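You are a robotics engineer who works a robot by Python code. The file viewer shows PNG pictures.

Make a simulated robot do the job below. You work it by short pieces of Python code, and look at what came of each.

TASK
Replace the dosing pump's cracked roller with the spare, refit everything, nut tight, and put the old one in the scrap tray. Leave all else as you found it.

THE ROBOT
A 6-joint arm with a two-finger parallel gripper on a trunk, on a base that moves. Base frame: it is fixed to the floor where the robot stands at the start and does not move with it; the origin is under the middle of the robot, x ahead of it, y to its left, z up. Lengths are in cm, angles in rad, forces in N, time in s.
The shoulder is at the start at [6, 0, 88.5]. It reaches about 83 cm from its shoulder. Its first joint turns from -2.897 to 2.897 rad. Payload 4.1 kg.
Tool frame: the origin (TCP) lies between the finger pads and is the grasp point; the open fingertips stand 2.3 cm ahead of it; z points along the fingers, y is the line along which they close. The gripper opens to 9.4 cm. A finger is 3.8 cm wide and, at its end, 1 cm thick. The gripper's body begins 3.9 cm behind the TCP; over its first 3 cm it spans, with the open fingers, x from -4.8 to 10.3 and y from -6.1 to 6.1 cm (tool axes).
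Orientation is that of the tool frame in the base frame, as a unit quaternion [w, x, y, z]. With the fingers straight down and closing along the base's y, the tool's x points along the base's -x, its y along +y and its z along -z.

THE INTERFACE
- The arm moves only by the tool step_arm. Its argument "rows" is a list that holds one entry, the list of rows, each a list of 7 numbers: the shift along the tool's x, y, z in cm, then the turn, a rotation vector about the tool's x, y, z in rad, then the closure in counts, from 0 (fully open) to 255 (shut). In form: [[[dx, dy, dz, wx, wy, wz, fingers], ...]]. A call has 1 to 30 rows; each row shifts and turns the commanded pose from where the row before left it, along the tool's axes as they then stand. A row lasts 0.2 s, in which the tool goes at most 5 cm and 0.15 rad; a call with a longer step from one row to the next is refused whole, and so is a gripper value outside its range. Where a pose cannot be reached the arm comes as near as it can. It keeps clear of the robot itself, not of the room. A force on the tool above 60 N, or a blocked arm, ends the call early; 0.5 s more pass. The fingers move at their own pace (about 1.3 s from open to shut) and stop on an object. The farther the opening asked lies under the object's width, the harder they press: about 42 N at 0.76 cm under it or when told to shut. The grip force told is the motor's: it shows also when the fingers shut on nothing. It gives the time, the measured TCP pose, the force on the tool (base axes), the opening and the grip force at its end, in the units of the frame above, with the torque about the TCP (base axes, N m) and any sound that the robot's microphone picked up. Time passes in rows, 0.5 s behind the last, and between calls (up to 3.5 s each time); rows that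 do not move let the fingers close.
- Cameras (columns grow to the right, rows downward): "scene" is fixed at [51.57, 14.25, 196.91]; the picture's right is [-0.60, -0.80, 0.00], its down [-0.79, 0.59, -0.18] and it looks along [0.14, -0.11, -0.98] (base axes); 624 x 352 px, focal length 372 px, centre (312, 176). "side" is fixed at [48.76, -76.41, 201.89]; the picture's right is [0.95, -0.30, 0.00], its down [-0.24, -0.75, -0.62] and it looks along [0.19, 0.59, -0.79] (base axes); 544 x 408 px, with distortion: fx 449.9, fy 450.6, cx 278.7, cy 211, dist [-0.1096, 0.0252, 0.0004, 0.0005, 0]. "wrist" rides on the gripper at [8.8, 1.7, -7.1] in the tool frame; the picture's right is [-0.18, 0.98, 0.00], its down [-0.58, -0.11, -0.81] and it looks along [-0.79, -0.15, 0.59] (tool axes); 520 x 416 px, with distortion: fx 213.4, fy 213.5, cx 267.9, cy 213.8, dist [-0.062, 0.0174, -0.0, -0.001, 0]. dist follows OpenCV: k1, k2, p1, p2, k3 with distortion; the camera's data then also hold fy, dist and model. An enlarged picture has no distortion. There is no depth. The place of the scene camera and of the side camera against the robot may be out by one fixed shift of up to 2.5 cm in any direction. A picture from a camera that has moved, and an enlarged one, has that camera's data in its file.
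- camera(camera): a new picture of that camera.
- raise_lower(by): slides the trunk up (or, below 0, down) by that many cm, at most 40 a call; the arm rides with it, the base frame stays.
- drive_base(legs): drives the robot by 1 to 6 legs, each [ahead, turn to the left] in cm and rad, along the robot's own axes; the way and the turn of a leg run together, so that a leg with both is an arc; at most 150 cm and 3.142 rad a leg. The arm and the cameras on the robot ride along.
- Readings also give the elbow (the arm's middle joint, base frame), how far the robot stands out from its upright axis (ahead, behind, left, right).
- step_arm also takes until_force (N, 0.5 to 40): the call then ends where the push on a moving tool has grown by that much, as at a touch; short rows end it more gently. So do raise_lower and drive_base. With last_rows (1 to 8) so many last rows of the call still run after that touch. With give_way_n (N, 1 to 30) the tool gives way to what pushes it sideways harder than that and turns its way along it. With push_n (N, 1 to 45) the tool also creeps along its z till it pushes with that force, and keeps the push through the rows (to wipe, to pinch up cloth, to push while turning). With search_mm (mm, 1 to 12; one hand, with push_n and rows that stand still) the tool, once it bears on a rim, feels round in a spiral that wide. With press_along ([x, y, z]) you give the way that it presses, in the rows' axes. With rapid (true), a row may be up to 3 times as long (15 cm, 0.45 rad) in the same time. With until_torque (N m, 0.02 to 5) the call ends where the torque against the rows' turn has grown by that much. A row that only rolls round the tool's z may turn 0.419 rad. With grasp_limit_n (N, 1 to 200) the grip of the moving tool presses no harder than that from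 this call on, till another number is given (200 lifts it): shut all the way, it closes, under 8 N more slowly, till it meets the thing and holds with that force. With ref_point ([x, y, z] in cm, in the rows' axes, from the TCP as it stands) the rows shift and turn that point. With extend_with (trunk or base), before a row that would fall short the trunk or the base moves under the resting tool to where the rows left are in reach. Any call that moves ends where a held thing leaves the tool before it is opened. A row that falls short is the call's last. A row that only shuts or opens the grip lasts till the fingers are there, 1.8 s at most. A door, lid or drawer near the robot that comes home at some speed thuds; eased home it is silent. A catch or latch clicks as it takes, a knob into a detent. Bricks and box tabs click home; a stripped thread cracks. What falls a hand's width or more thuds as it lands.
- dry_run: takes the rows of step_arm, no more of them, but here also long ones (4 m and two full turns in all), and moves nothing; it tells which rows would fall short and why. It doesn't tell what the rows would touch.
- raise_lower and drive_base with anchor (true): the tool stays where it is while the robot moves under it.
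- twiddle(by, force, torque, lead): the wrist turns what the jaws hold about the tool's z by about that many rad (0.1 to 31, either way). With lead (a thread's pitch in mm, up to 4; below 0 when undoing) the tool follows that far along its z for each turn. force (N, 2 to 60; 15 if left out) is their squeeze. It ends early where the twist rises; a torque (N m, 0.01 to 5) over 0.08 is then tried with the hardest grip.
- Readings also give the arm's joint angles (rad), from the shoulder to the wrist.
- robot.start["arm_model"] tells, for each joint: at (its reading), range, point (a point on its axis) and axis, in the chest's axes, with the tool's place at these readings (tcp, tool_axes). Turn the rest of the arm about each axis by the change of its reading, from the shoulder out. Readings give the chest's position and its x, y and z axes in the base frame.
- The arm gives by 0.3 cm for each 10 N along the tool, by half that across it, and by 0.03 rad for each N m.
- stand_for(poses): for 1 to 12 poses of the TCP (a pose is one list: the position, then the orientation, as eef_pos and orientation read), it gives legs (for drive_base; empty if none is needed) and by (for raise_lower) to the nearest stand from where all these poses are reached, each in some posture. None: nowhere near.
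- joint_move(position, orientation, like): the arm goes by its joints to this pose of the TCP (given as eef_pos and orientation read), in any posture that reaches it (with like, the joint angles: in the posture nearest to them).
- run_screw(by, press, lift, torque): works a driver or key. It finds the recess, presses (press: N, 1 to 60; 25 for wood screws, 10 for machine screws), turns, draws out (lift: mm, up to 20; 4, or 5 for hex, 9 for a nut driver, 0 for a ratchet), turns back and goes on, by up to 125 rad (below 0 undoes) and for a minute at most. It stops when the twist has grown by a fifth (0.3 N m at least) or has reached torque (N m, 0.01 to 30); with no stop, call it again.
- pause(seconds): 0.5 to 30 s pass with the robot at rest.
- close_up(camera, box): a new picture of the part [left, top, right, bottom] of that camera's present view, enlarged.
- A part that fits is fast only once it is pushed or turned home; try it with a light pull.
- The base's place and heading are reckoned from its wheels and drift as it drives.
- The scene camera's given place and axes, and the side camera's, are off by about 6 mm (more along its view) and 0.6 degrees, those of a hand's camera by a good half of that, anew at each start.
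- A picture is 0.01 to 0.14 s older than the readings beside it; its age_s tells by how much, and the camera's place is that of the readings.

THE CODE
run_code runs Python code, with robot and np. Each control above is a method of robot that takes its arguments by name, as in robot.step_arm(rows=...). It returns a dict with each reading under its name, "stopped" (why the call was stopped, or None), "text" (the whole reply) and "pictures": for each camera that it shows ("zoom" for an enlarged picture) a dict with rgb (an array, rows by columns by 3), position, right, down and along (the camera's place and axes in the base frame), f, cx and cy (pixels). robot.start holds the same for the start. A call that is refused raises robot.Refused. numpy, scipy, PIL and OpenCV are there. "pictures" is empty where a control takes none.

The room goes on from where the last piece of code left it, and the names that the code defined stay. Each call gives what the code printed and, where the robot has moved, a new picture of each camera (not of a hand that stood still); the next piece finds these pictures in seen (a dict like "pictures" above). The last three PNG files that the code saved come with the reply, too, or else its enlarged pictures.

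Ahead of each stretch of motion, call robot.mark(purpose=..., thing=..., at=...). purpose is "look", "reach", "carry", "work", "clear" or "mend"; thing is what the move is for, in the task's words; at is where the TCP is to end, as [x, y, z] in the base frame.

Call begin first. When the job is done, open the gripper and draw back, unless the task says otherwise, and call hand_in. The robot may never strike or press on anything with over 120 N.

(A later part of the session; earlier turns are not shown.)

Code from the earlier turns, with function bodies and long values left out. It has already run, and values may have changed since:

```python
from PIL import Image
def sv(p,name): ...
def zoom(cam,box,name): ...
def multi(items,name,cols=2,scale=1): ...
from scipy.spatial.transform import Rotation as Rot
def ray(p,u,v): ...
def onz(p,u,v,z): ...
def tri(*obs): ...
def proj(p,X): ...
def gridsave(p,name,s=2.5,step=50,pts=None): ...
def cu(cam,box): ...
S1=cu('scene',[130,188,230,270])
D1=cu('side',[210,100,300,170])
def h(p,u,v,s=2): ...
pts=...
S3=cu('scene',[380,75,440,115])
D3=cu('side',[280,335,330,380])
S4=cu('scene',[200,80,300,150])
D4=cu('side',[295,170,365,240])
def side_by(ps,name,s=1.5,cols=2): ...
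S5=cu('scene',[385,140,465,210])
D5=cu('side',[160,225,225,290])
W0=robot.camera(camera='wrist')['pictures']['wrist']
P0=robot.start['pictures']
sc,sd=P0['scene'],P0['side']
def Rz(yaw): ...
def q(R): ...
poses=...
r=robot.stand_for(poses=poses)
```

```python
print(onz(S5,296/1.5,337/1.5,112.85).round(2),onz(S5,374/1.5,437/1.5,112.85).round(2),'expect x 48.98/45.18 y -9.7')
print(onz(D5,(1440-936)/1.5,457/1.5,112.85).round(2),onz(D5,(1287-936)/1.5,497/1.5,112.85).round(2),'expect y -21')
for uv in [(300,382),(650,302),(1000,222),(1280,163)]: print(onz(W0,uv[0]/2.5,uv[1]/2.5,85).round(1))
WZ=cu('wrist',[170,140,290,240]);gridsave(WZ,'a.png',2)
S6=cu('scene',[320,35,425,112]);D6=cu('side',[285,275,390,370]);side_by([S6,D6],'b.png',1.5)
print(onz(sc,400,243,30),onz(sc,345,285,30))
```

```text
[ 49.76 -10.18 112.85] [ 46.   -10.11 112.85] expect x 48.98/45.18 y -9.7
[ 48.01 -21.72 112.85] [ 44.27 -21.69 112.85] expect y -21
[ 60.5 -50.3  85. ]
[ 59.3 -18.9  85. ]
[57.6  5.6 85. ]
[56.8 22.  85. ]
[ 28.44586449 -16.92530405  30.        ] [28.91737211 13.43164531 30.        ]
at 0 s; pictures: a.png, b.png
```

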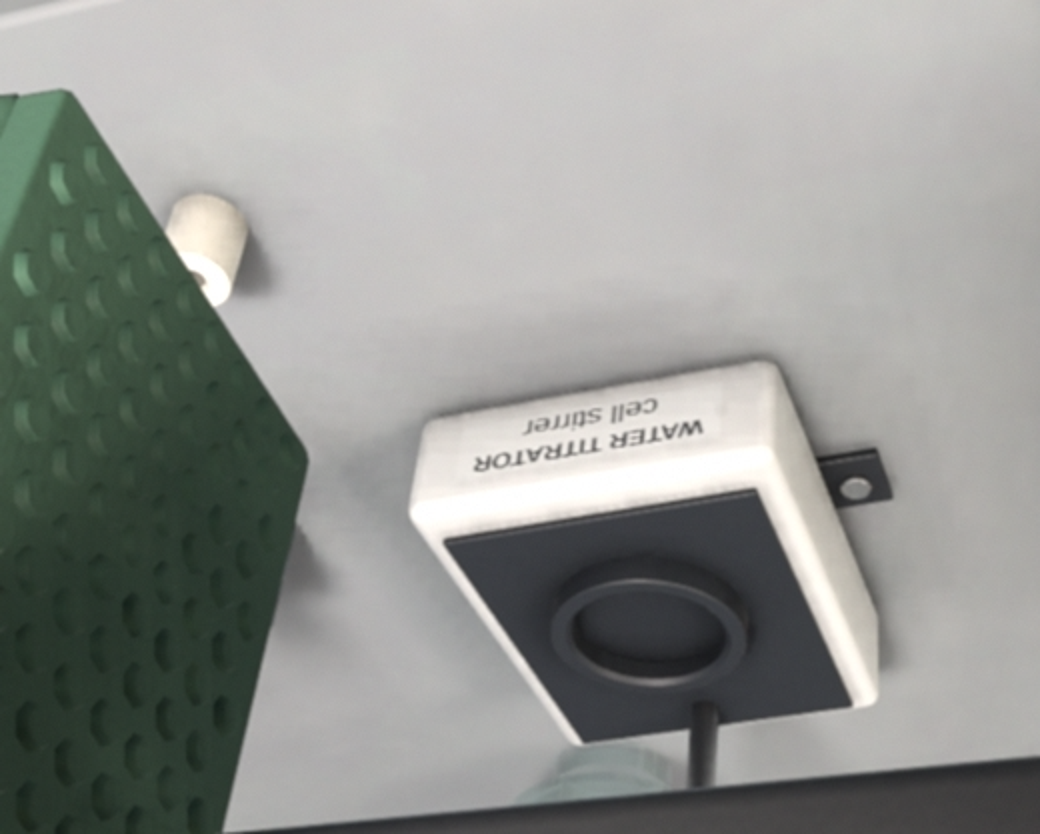

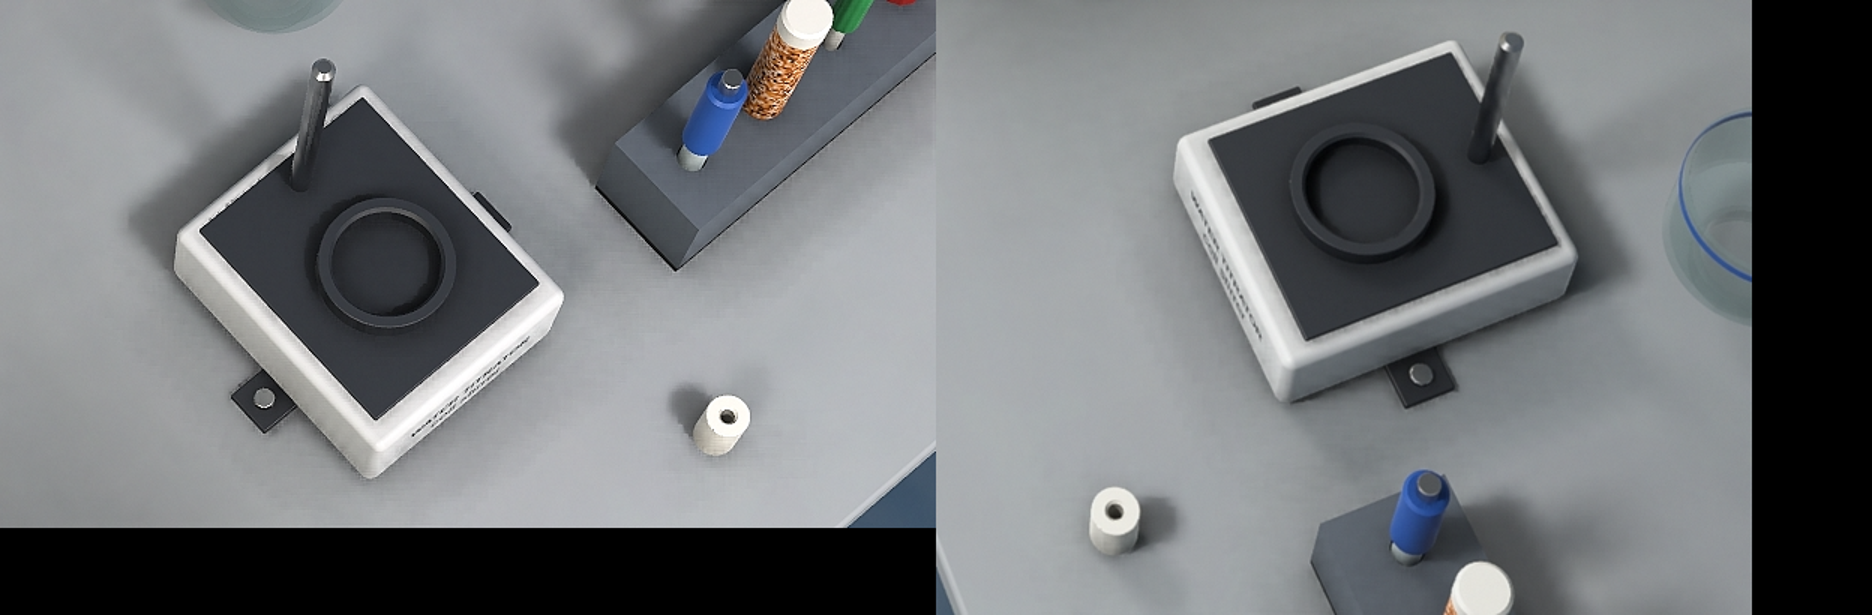

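```python
def show(r,full=False):
    global last
    last=r
    if full: print(r['text'])
    else:
        known=('time_s','eef_pos','orientation','wrist_force','ft_torque','gripper_width','grasp_force','joint angles','elbow','trunk travel','robot x','stands out','chest')
        extra=[l for l in r['text'].split('\n') if not l.startswith(known)]
        print('t',r.get('time_s'),'p',r['eef_pos'],'q',r['orientation'],'F',r['wrist_force'],'T',r['ft_torque'],'w',r['gripper_width'],'g',r['grasp_force'],'stop',r['stopped'],extra)
    return r
robot.mark(purpose='reach',thing="dosing pump's cover",at=[80,0.6,129])
show(robot.raise_lower(by=14))
show(robot.drive_base(legs=[[31,0.25]]),True)
```

```text
t 2.2 p [47.21, -15.23, 129.11] q [0.0, 0.0, 1.0, 0.001] F [0.1, 0.4, 0.2] T [0.03, -0.02, 0.03] w 9.39 g 0.1 stop None []
time_s: 4.4
eef_pos: [80.14, 0.79, 129.22]
orientation: [0.0, -0.124, 0.992, 0.001]
wrist_force: [0.4, 0.2, 0.4]
ft_torque: [0.04, -0.02, -0.03]
gripper_width: 9.39
grasp_force: 0.0
joint angles: [0.354, 0.358, 0.0, 0.81, 0.0, 1.972, -0.354]
elbow: [50.78, 3.97, 130.38]
trunk travel left (down, up): [-45.4, 13.6]
robot x, y, heading: [30.87, 3.88, 0.253]
stands out: [52.0, 26.0, 27.8, 26.8]
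chest position: [30.79, 3.99, 102.35]
chest axes: [[0.9688, 0.2478, 0.0005], [-0.2478, 0.9688, -0.0001], [-0.0005, 0.0, 1.0]]
at 4 s; pictures: scene, wrist, side
```

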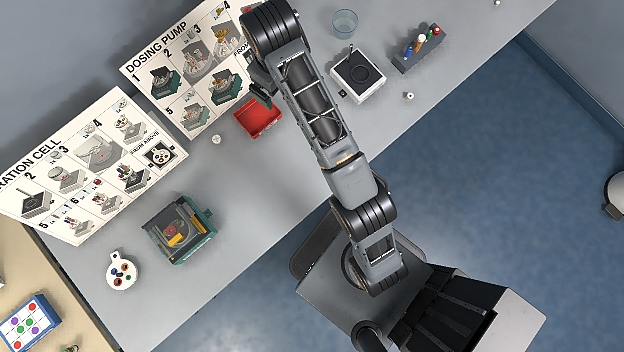

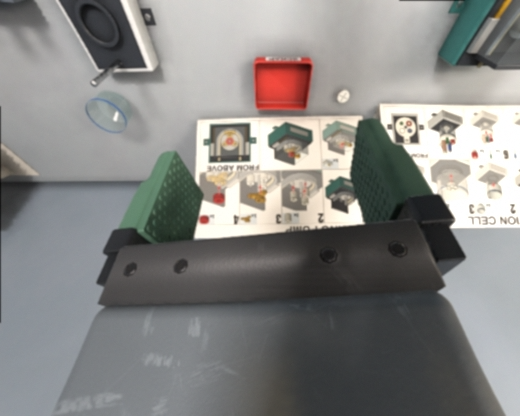

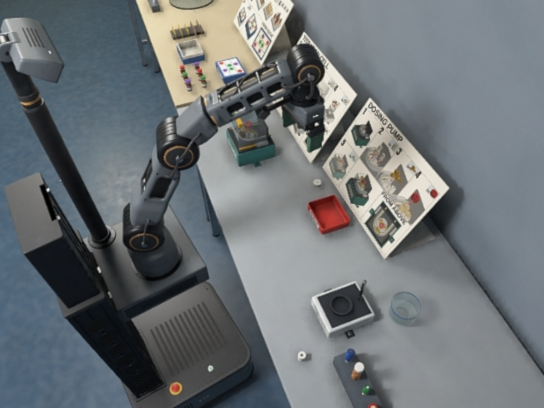

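```python
def pose(r=None):
    r=r or last
    w,x,y,z=r['orientation'];return np.array(r['eef_pos'],float),Rot.from_quat([x,y,z,w])
def wz(box=None):
    p=robot.camera(camera='wrist')['pictures']['wrist'] if box is None else cu('wrist',box)
    p['tcp']=pose()[0];p['R']=pose()[1];p['cam']='wrist'
    return p
WA1=wz([235,45,365,125]);WA2=wz([420,0,520,80]);WA3=wz([50,0,170,96]);WA4=wz([255,112,365,180])
side_by([WA1,WA2,WA3],'a.png',1.5)
Image.fromarray(WA4['rgb'][::-1,::-1]).resize((1300,1040),Image.BICUBIC).save('b.png')
SA=cu('scene',[230,60,300,120]);DA=cu('side',[285,100,345,160]);side_by([SA,DA],'c.png',1.5)
poseA=pose()
print({k:v for k,v in WA1.items() if k!='rgb'})
```

```text
{'position': array([ 71.36,   0.26, 136.49]), 'right': array([-0.0638,  0.998 ,  0.0013]), 'down': array([0.5893, 0.0367, 0.8071]), 'along': array([ 0.8054,  0.0522, -0.5904]), 'f': 818.4, 'cx': 130.1, 'cy': 718.8, 'age_s': 0.029, 'tcp': array([ 80.14,   0.79, 129.22]), 'R': Rotation.from_matrix(array([[-9.69230800e-01, -2.46153600e-01, -2.48138710e-04],
                            [-2.46153600e-01,  9.69228799e-01,  1.98510968e-03],
                            [-2.48138710e-04,  1.98510968e-03, -9.99997999e-01]])), 'cam': 'wrist'}
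at 4 s; pictures: a.png, b.png, c.png
```

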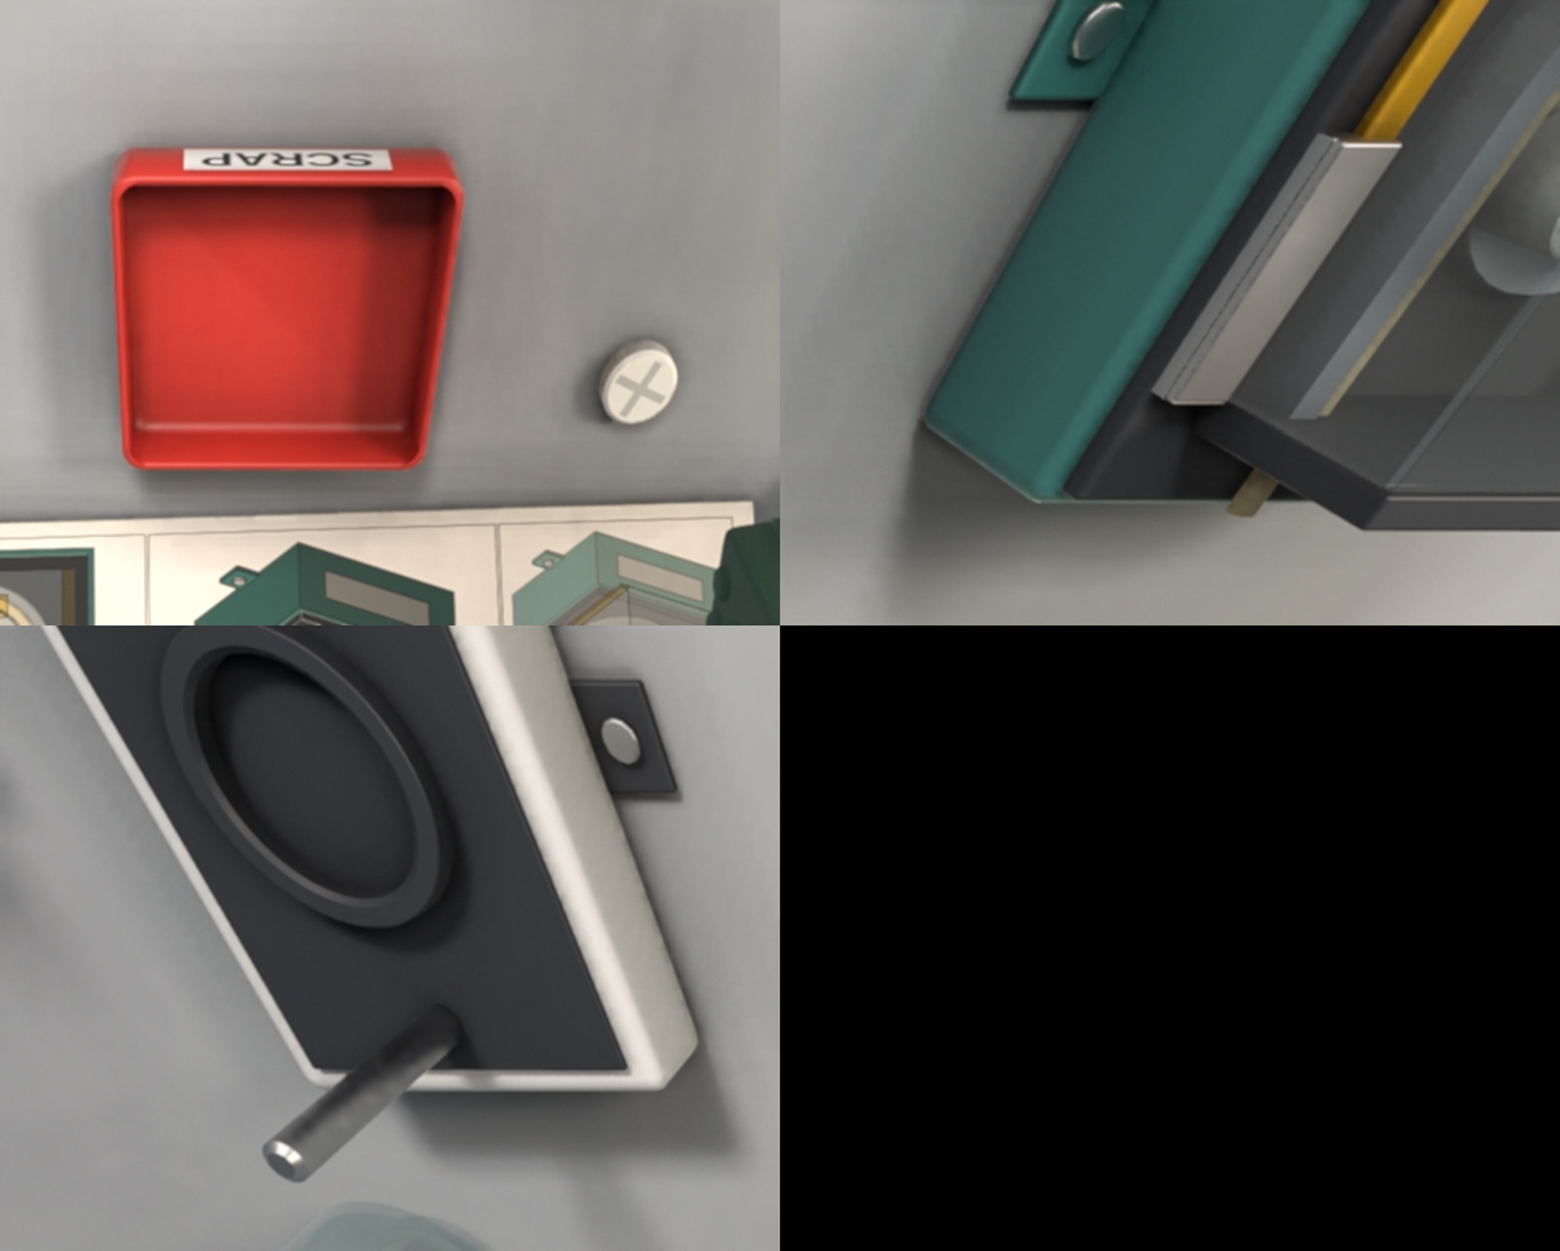

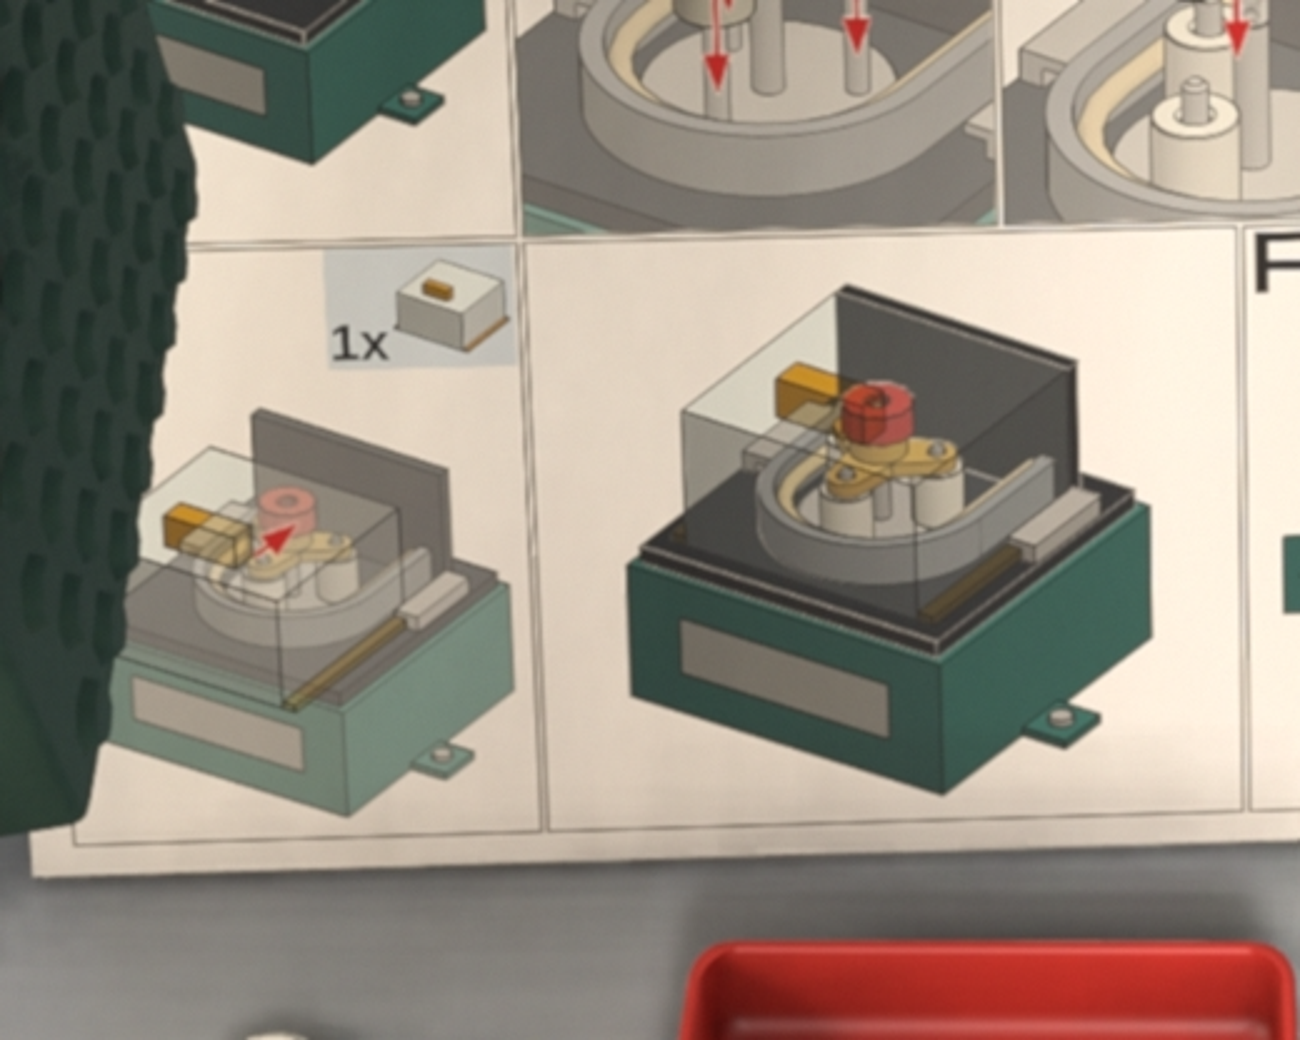

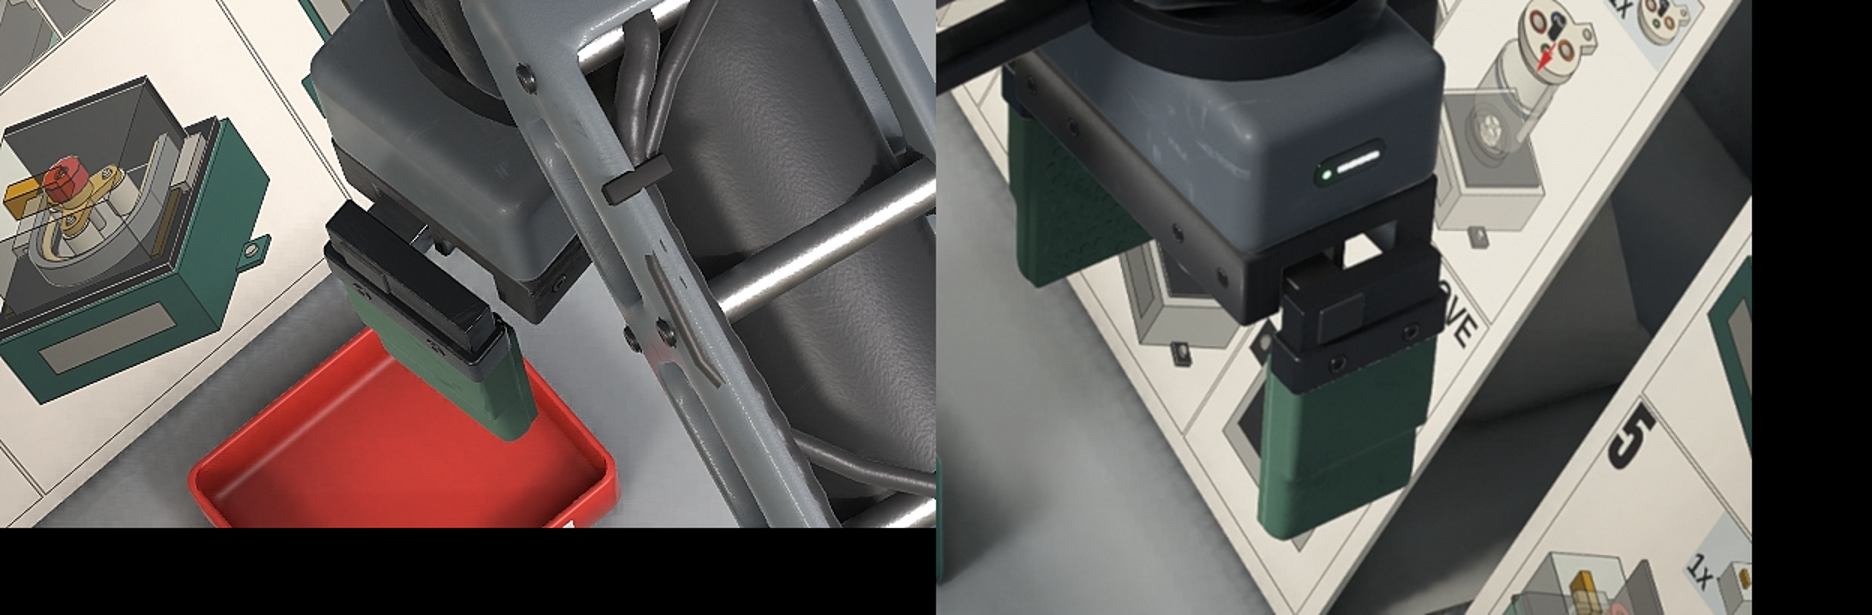

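```python
from scipy.optimize import least_squares
from scipy.interpolate import CubicSpline
OBS=[]  # (cam, pic, u, v, name, sigma px)
def ob(cam,p,u,v,name,s=1,off=(0,0),sig=1.5):
    OBS.append((cam,p,(u-off[0]+.5)/s-.5,(v-off[1]+.5)/s-.5,name,sig))
for k,(a,b) in pts.items():
    ob('scene',S1,*a,k,2);ob('side',D1,*b,k,2)
ob('scene',S3,316,182,'spare');ob('side',D3,866-624,179,'spare')
ob('scene',S4,144,706-410,'puck');ob('side',D4,821-624,482-410,'puck')
for k,a,b in [('t rod',(323,68),(1512,41)),('t BL',(200,231),(1452,52)),('t BR',(362,98),(1558,244)),('t FR',(539,284),(1307,336)),('t FL',(376,418),(1210,141))]:
    ob('scene',S6,*a,k,1.5);ob('side',D6,*b,k,1.5,(936,0))
ob('scene',S6,264,397,'t bolt',1.5)
ob('scene',S4,17,713-410,'card c')
ob('wrist',WA1,642,386,'puck',1.5);ob('wrist',WA1,751,503,'card c',1.5)
ob('wrist',WA2,1099,32,'bolt',1.5,(780,0));ob('wrist',WA2,1366,529,'wall top R back',1.5,(780,0));ob('wrist',WA2,1388,495,'wall top R front',1.5,(780,0));ob('wrist',WA2,1342,143,'rail front outer',1.5,(780,0),4)
ob('wrist',WA3,621,741,'t bolt',1.5,(0,625.5));ob('wrist',WA3,283,1164,'t rod',1.5,(0,625.5));ob('wrist',WA3,627,1070,'t BL',1.5,(0,625.5));ob('wrist',WA3,314,1069,'t BR',1.5,(0,625.5))
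COR={c:np.zeros(6) for c in('scene','side','wrist')}
def cor(p,cam=None,c=None):
    cam=cam or p['cam']
    c=COR[cam] if c is None else c
    M=np.stack([p['right'],p['down'],p['along']],1)
    M2=M@Rot.from_rotvec(c[3:]).as_matrix()
    o=dict(p);o['position']=np.array(p['position'])+M@c[:3];o['right'],o['down'],o['along']=M2.T
    return o
LM={}
EXTRA=[]
def ba(verbose=True):
    names=sorted({o[4] for o in OBS if sum(1 for x in OBS if x[4]==o[4])>1})
    x0=[COR['scene'],COR['side'],COR['wrist']]
    for n in names: x0.append(LM[n] if n in LM else tri(*[(o[1],o[2],o[3]) for o in OBS if o[4]==n])[0])
    x0=np.concatenate(x0);use=[o for o in OBS if o[4] in names]
    def f(x):
        C={'scene':x[:6],'side':x[6:12],'wrist':x[12:18]};L=dict(zip(names,x[18:].reshape(-1,3)))
        r=[]
        for cam,p,u,v,n,sig in use:
            r.append((proj(cor(p,cam,C[cam]),L[n])[0]-[u,v])/sig)
        r+= [x[:3]/1.5,x[3:6]/.01,x[6:9]/1.5,x[9:12]/.01,x[12:15]/.3,x[15:18]/.006]
        for e in EXTRA: r.append(e(C,L))
        return np.concatenate(r)
    s=least_squares(f,x0,loss='soft_l1',x_scale='jac')
    x=s.x;COR.update(scene=x[:6],side=x[6:12],wrist=x[12:18]);LM.update(zip(names,x[18:].reshape(-1,3)))
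    sd_=np.sqrt(np.diag(np.linalg.inv(s.jac.T@s.jac)))
    print({k:v.round(4) for k,v in COR.items()})
    if verbose:
        for i,n in enumerate(names): print(n,LM[n].round(2),sd_[18+3*i:21+3*i].round(2))
    r=f(x)
    print('big',[(o[0],o[4],r[2*i:2*i+2].round(1)) for i,o in enumerate(use) if np.abs(r[2*i:2*i+2]).max()>2])
np.set_printoptions(suppress=True,linewidth=160)
ba()
def cnt(w): return float(np.clip(255*(1-w/9.4),0,255))
GR=0.
def plan(way,R1=None,w=None,v=18.,om=0.6,blend=4.,start=None,rspan=(0,1),gspan=(0,1),nmin=2):
    """rows along a corner-rounded path; v cm/s peak, om rad/s peak"""
    p0,R0=start or pose();R1=R1 or R0
    P=[p0]+[np.array(a,float) for a in way]
    D=[P[0]]
    for i in range(1,len(P)-1):
        a,b,c=P[i-1],P[i],P[i+1];la,lc=np.linalg.norm(b-a),np.linalg.norm(c-b)
        bl=blend[i-1] if hasattr(blend,'__len__') else blend
        s,e=b+(a-b)/la*min(bl,la*.5),b+(c-b)/lc*min(bl,lc*.5)
        D+=[(1-t)**2*s+2*t*(1-t)*b+t*t*e for t in np.linspace(0,1,12)]
    D.append(P[-1]);D=np.array(D);S=np.r_[0,np.cumsum(np.linalg.norm(np.diff(D,axis=0),axis=1)+1e-9)]
    rv=(R0.inv()*R1).as_rotvec()
    def prof(n):
        k=np.arange(n);wt=np.minimum(1,np.minimum((k+1)/2.5,(n-k)/3.));return np.cumsum(wt)/wt.sum()
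    n=nmin
    while True:
        u=prof(n);ur=np.clip((u-rspan[0])/(rspan[1]-rspan[0]),0,1)
        if np.diff(np.r_[0,u]).max()*S[-1]<=v*.2 and np.diff(np.r_[0,ur]).max()*np.linalg.norm(rv)<=om*.2: break
        n+=1
    rows=[];pp,Rp=p0,R0;g1=GR if w is None else cnt(w)
    for a,b in zip(u,ur):
        p=np.array([np.interp(a*S[-1],S,D[:,j]) for j in range(3)]);R=R0*Rot.from_rotvec(rv*b)
        g=g1 if a>=gspan[0] else GR
        rows.append([float(x) for x in np.r_[Rp.inv().apply(p-pp),(Rp.inv()*R).as_rotvec(),g]]);pp,Rp=p,R
    return rows
def run(rows,**k):
    global GR
    for i in range(0,len(rows),30):
        r=robot.step_arm(rows=[rows[i:i+30]],**k);GR=rows[i:i+30][-1][6];show(r)
        if r['stopped']: break
    return r
def grip(w,**k): return run([[0,0,0,0,0,0,cnt(w)]],**k)
Hc=np.mean([LM[k] for k in LM if k.startswith('handle')],0);print(Hc)
rows=plan([Hc+[0,-6,12],Hc+[0,0,6.5]],Rz(np.pi/2+.06),4.0,v=22,om=.7)
print(len(rows),robot.dry_run(rows=[rows])['text'])
```

```text
{'scene': array([-0.1209,  0.4059, -1.3439, -0.011 ,  0.0032,  0.0035]), 'side': array([ 0.0726, -0.5975,  0.634 ,  0.0004, -0.0004,  0.0005]), 'wrist': array([-0.0476, -0.026 ,  0.0186, -0.0035,  0.0008, -0.0012])}
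bolt [76.22 34.91 85.21] [0.47 0.74 0.95]
card c [98.09 26.09 85.12] [0.65 0.65 1.03]
cover top FL [70.12 48.23 97.47] [0.45 0.92 0.82]
cover top FR [70.84 37.67 97.66] [0.44 0.78 0.79]
deck BR [83.23 36.75 91.67] [0.49 0.76 0.87]
deck FL [69.2  49.55 91.47] [0.47 0.95 0.92]
deck FR [69.99 36.08 91.36] [0.44 0.75 0.87]
flange FR [70.81 36.91 91.85] [0.44 0.76 0.86]
handle top L back [73.08 45.05 99.48] [0.44 0.87 0.78]
handle top L front [71.95 44.99 99.51] [0.44 0.87 0.79]
handle top R back [73.28 40.98 99.7 ] [0.43 0.81 0.77]
handle top R front [72.16 40.95 99.62] [0.43 0.81 0.77]
lid hole [82.18 63.58 86.05] [0.57 1.21 1.09]
nut top [75.72 43.15 97.37] [0.45 0.84 0.81]
orange [77.8  63.01 86.02] [0.54 1.2  1.09]
pin R [76.95 41.34 95.1 ] [0.46 0.82 0.83]
puck [93.52 19.52 85.51] [0.57 0.56 0.92]
rail front outer [76.74 36.43 92.49] [0.45 0.75 0.84]
spare [ 67.7  -37.03  87.14] [0.46 0.68 0.88]
t BL [ 88.85 -22.6   89.12] [0.51 0.53 0.84]
t BR [ 89.47 -32.55  89.1 ] [0.53 0.63 0.85]
t FL [ 76.93 -23.41  89.11] [0.44 0.54 0.85]
t FR [ 77.5  -33.22  89.29] [0.46 0.64 0.86]
t bolt [ 81.72 -21.14  85.51] [0.53 0.67 1.4 ]
t rod [ 87.89 -27.65  99.28] [0.48 0.57 0.71]
wall top L back [81.09 48.98 97.7 ] [0.49 0.93 0.83]
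wall top R back [81.67 38.11 98.07] [0.46 0.77 0.76]
wall top R front [81.11 38.15 97.9 ] [0.45 0.77 0.76]
big []
[72.61857236 42.99304337 99.57696014]
13 every row is in reach
at 4 s; pictures: scene, wrist, side
```

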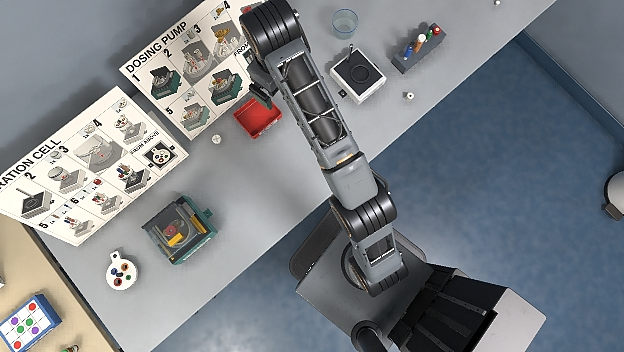

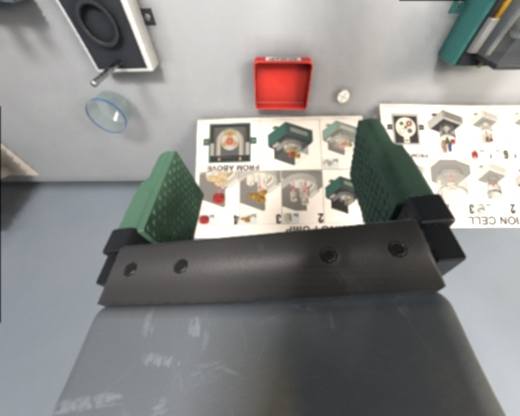

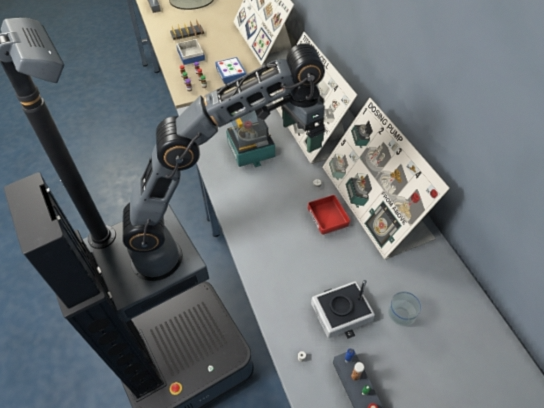

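```python
robot.mark(purpose='reach',thing="dosing pump's cover",at=[72.6,42.8,100.2])
rows=plan([[72.6,40,112],[72.6,42.8,106]],Rz(np.pi/2+.06),4.0,v=21,om=.65)
run(rows);print(last['text'])
WB0=wz();WB1=wz([190,0,430,192]);gridsave(WB1,'a.png',3)
SB=cu('scene',[110,170,230,280]);DB=cu('side',[200,75,300,170]);side_by([SB,DB],'b.png',1.5);poseB=pose()
```

```text
t 7.6 p [72.87, 42.85, 105.77] q [0.0, 0.728, -0.685, -0.001] F [0.5, -0.6, -1.3] T [0.01, -0.01, 0.02] w 4.01 g 0.1 stop None ["joints allow a turn about the tool's z of: [3.84, -2.094]"]
time_s: 7.6
eef_pos: [72.87, 42.85, 105.77]
orientation: [0.0, 0.728, -0.685, -0.001]
wrist_force: [0.5, -0.6, -1.3]
ft_torque: [0.01, -0.01, 0.02]
gripper_width: 4.01
grasp_force: 0.1
joint angles: [-0.552, 0.515, 0.0, 1.292, 0.0, 1.337, -0.829]
elbow: [49.46, 19.07, 127.42]
joints allow a turn about the tool's z of: [3.84, -2.094]
trunk travel left (down, up): [-45.4, 13.6]
robot x, y, heading: [30.84, 3.87, 0.255]
stands out: [55.6, 26.0, 32.4, 26.8]
chest position: [30.81, 4.0, 102.35]
chest axes: [[0.9686, 0.2485, 0.0], [-0.2485, 0.9686, -0.0001], [0.0, 0.0001, 1.0]]
at 8 s; pictures: scene, wrist, side, a.png, b.png
```

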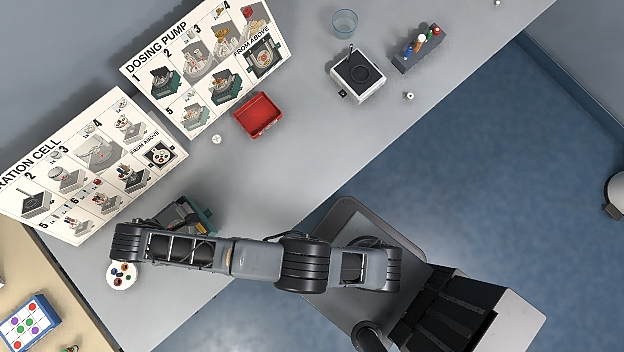

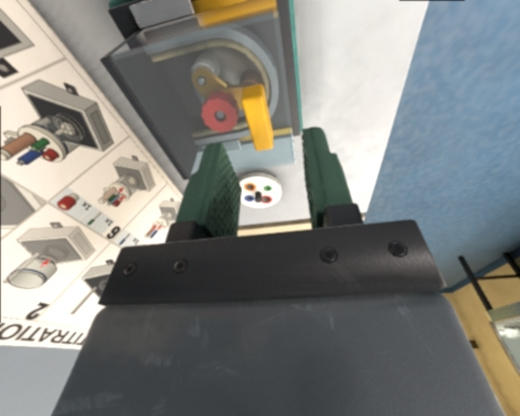

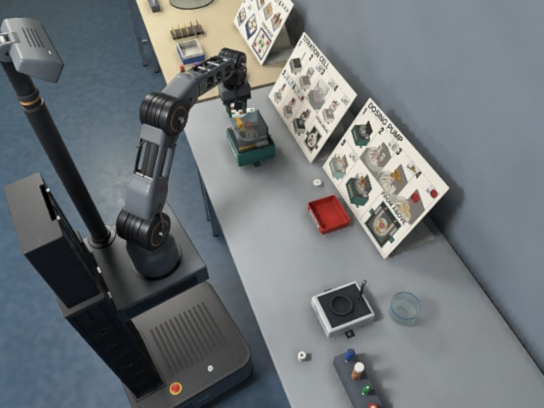

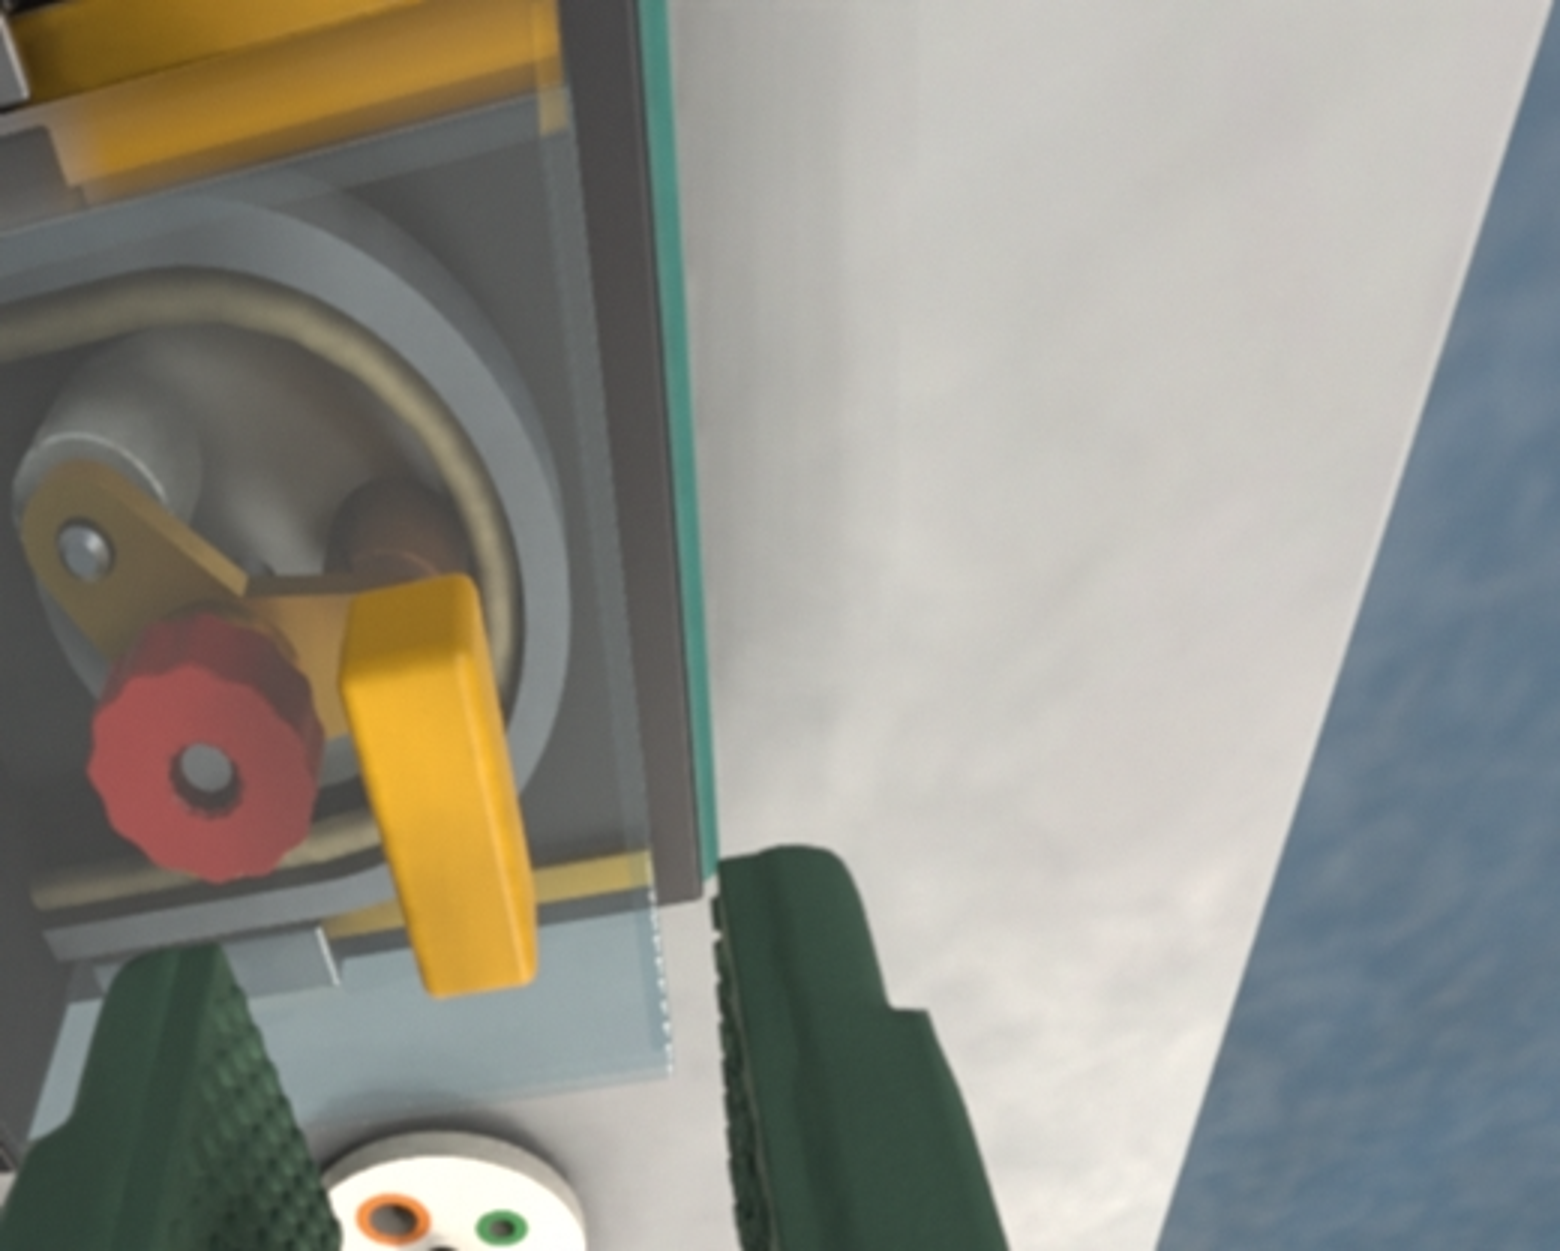

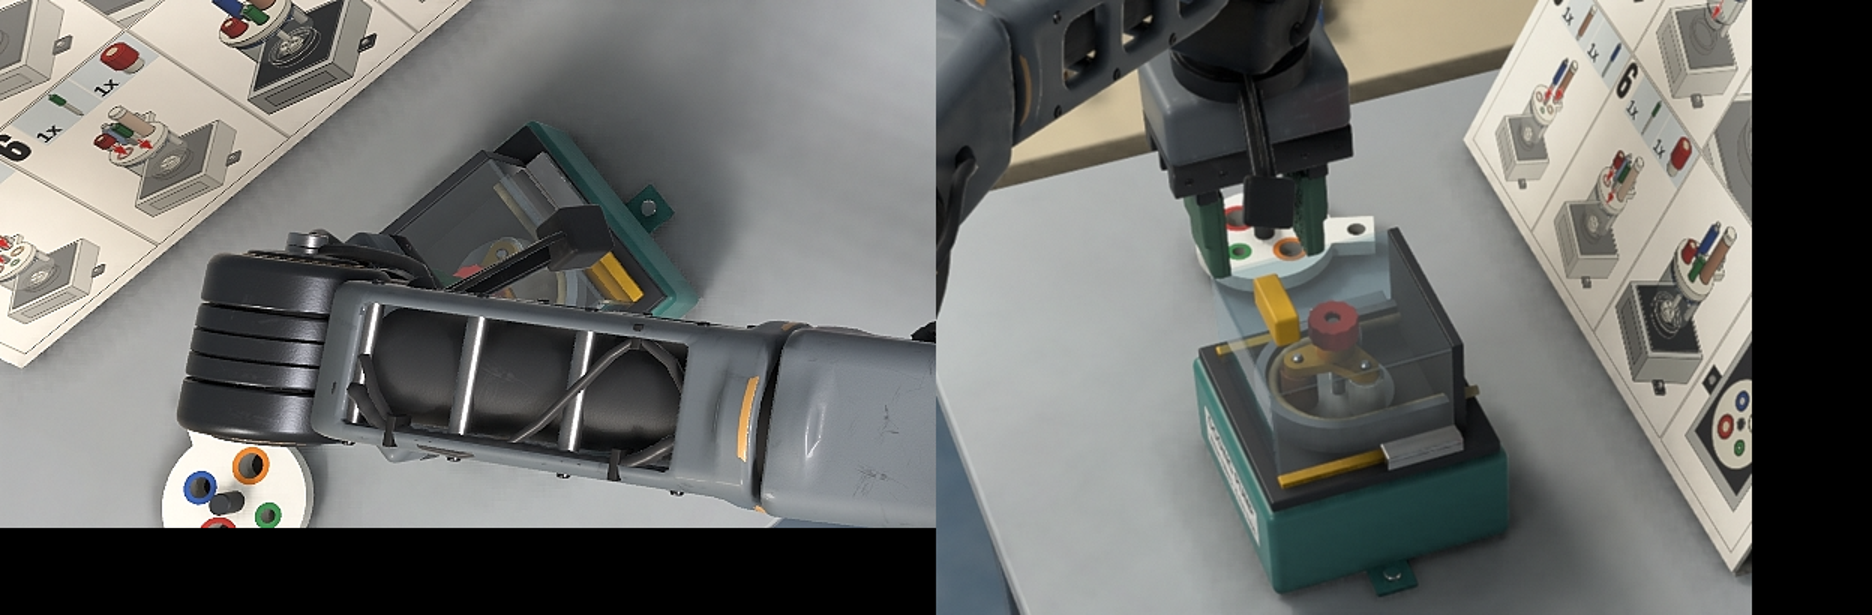

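```python
WB2=wz([90,0,330,192]);gridsave(WB2,'a.png',3)
WB3=wz([90,110,450,330]);gridsave(WB3,'b.png',3)
DB2=cu('side',[215,80,260,116]);gridsave(DB2,'c.png',2)
```

```text
at 8 s; pictures: a.png, b.png, c.png
```

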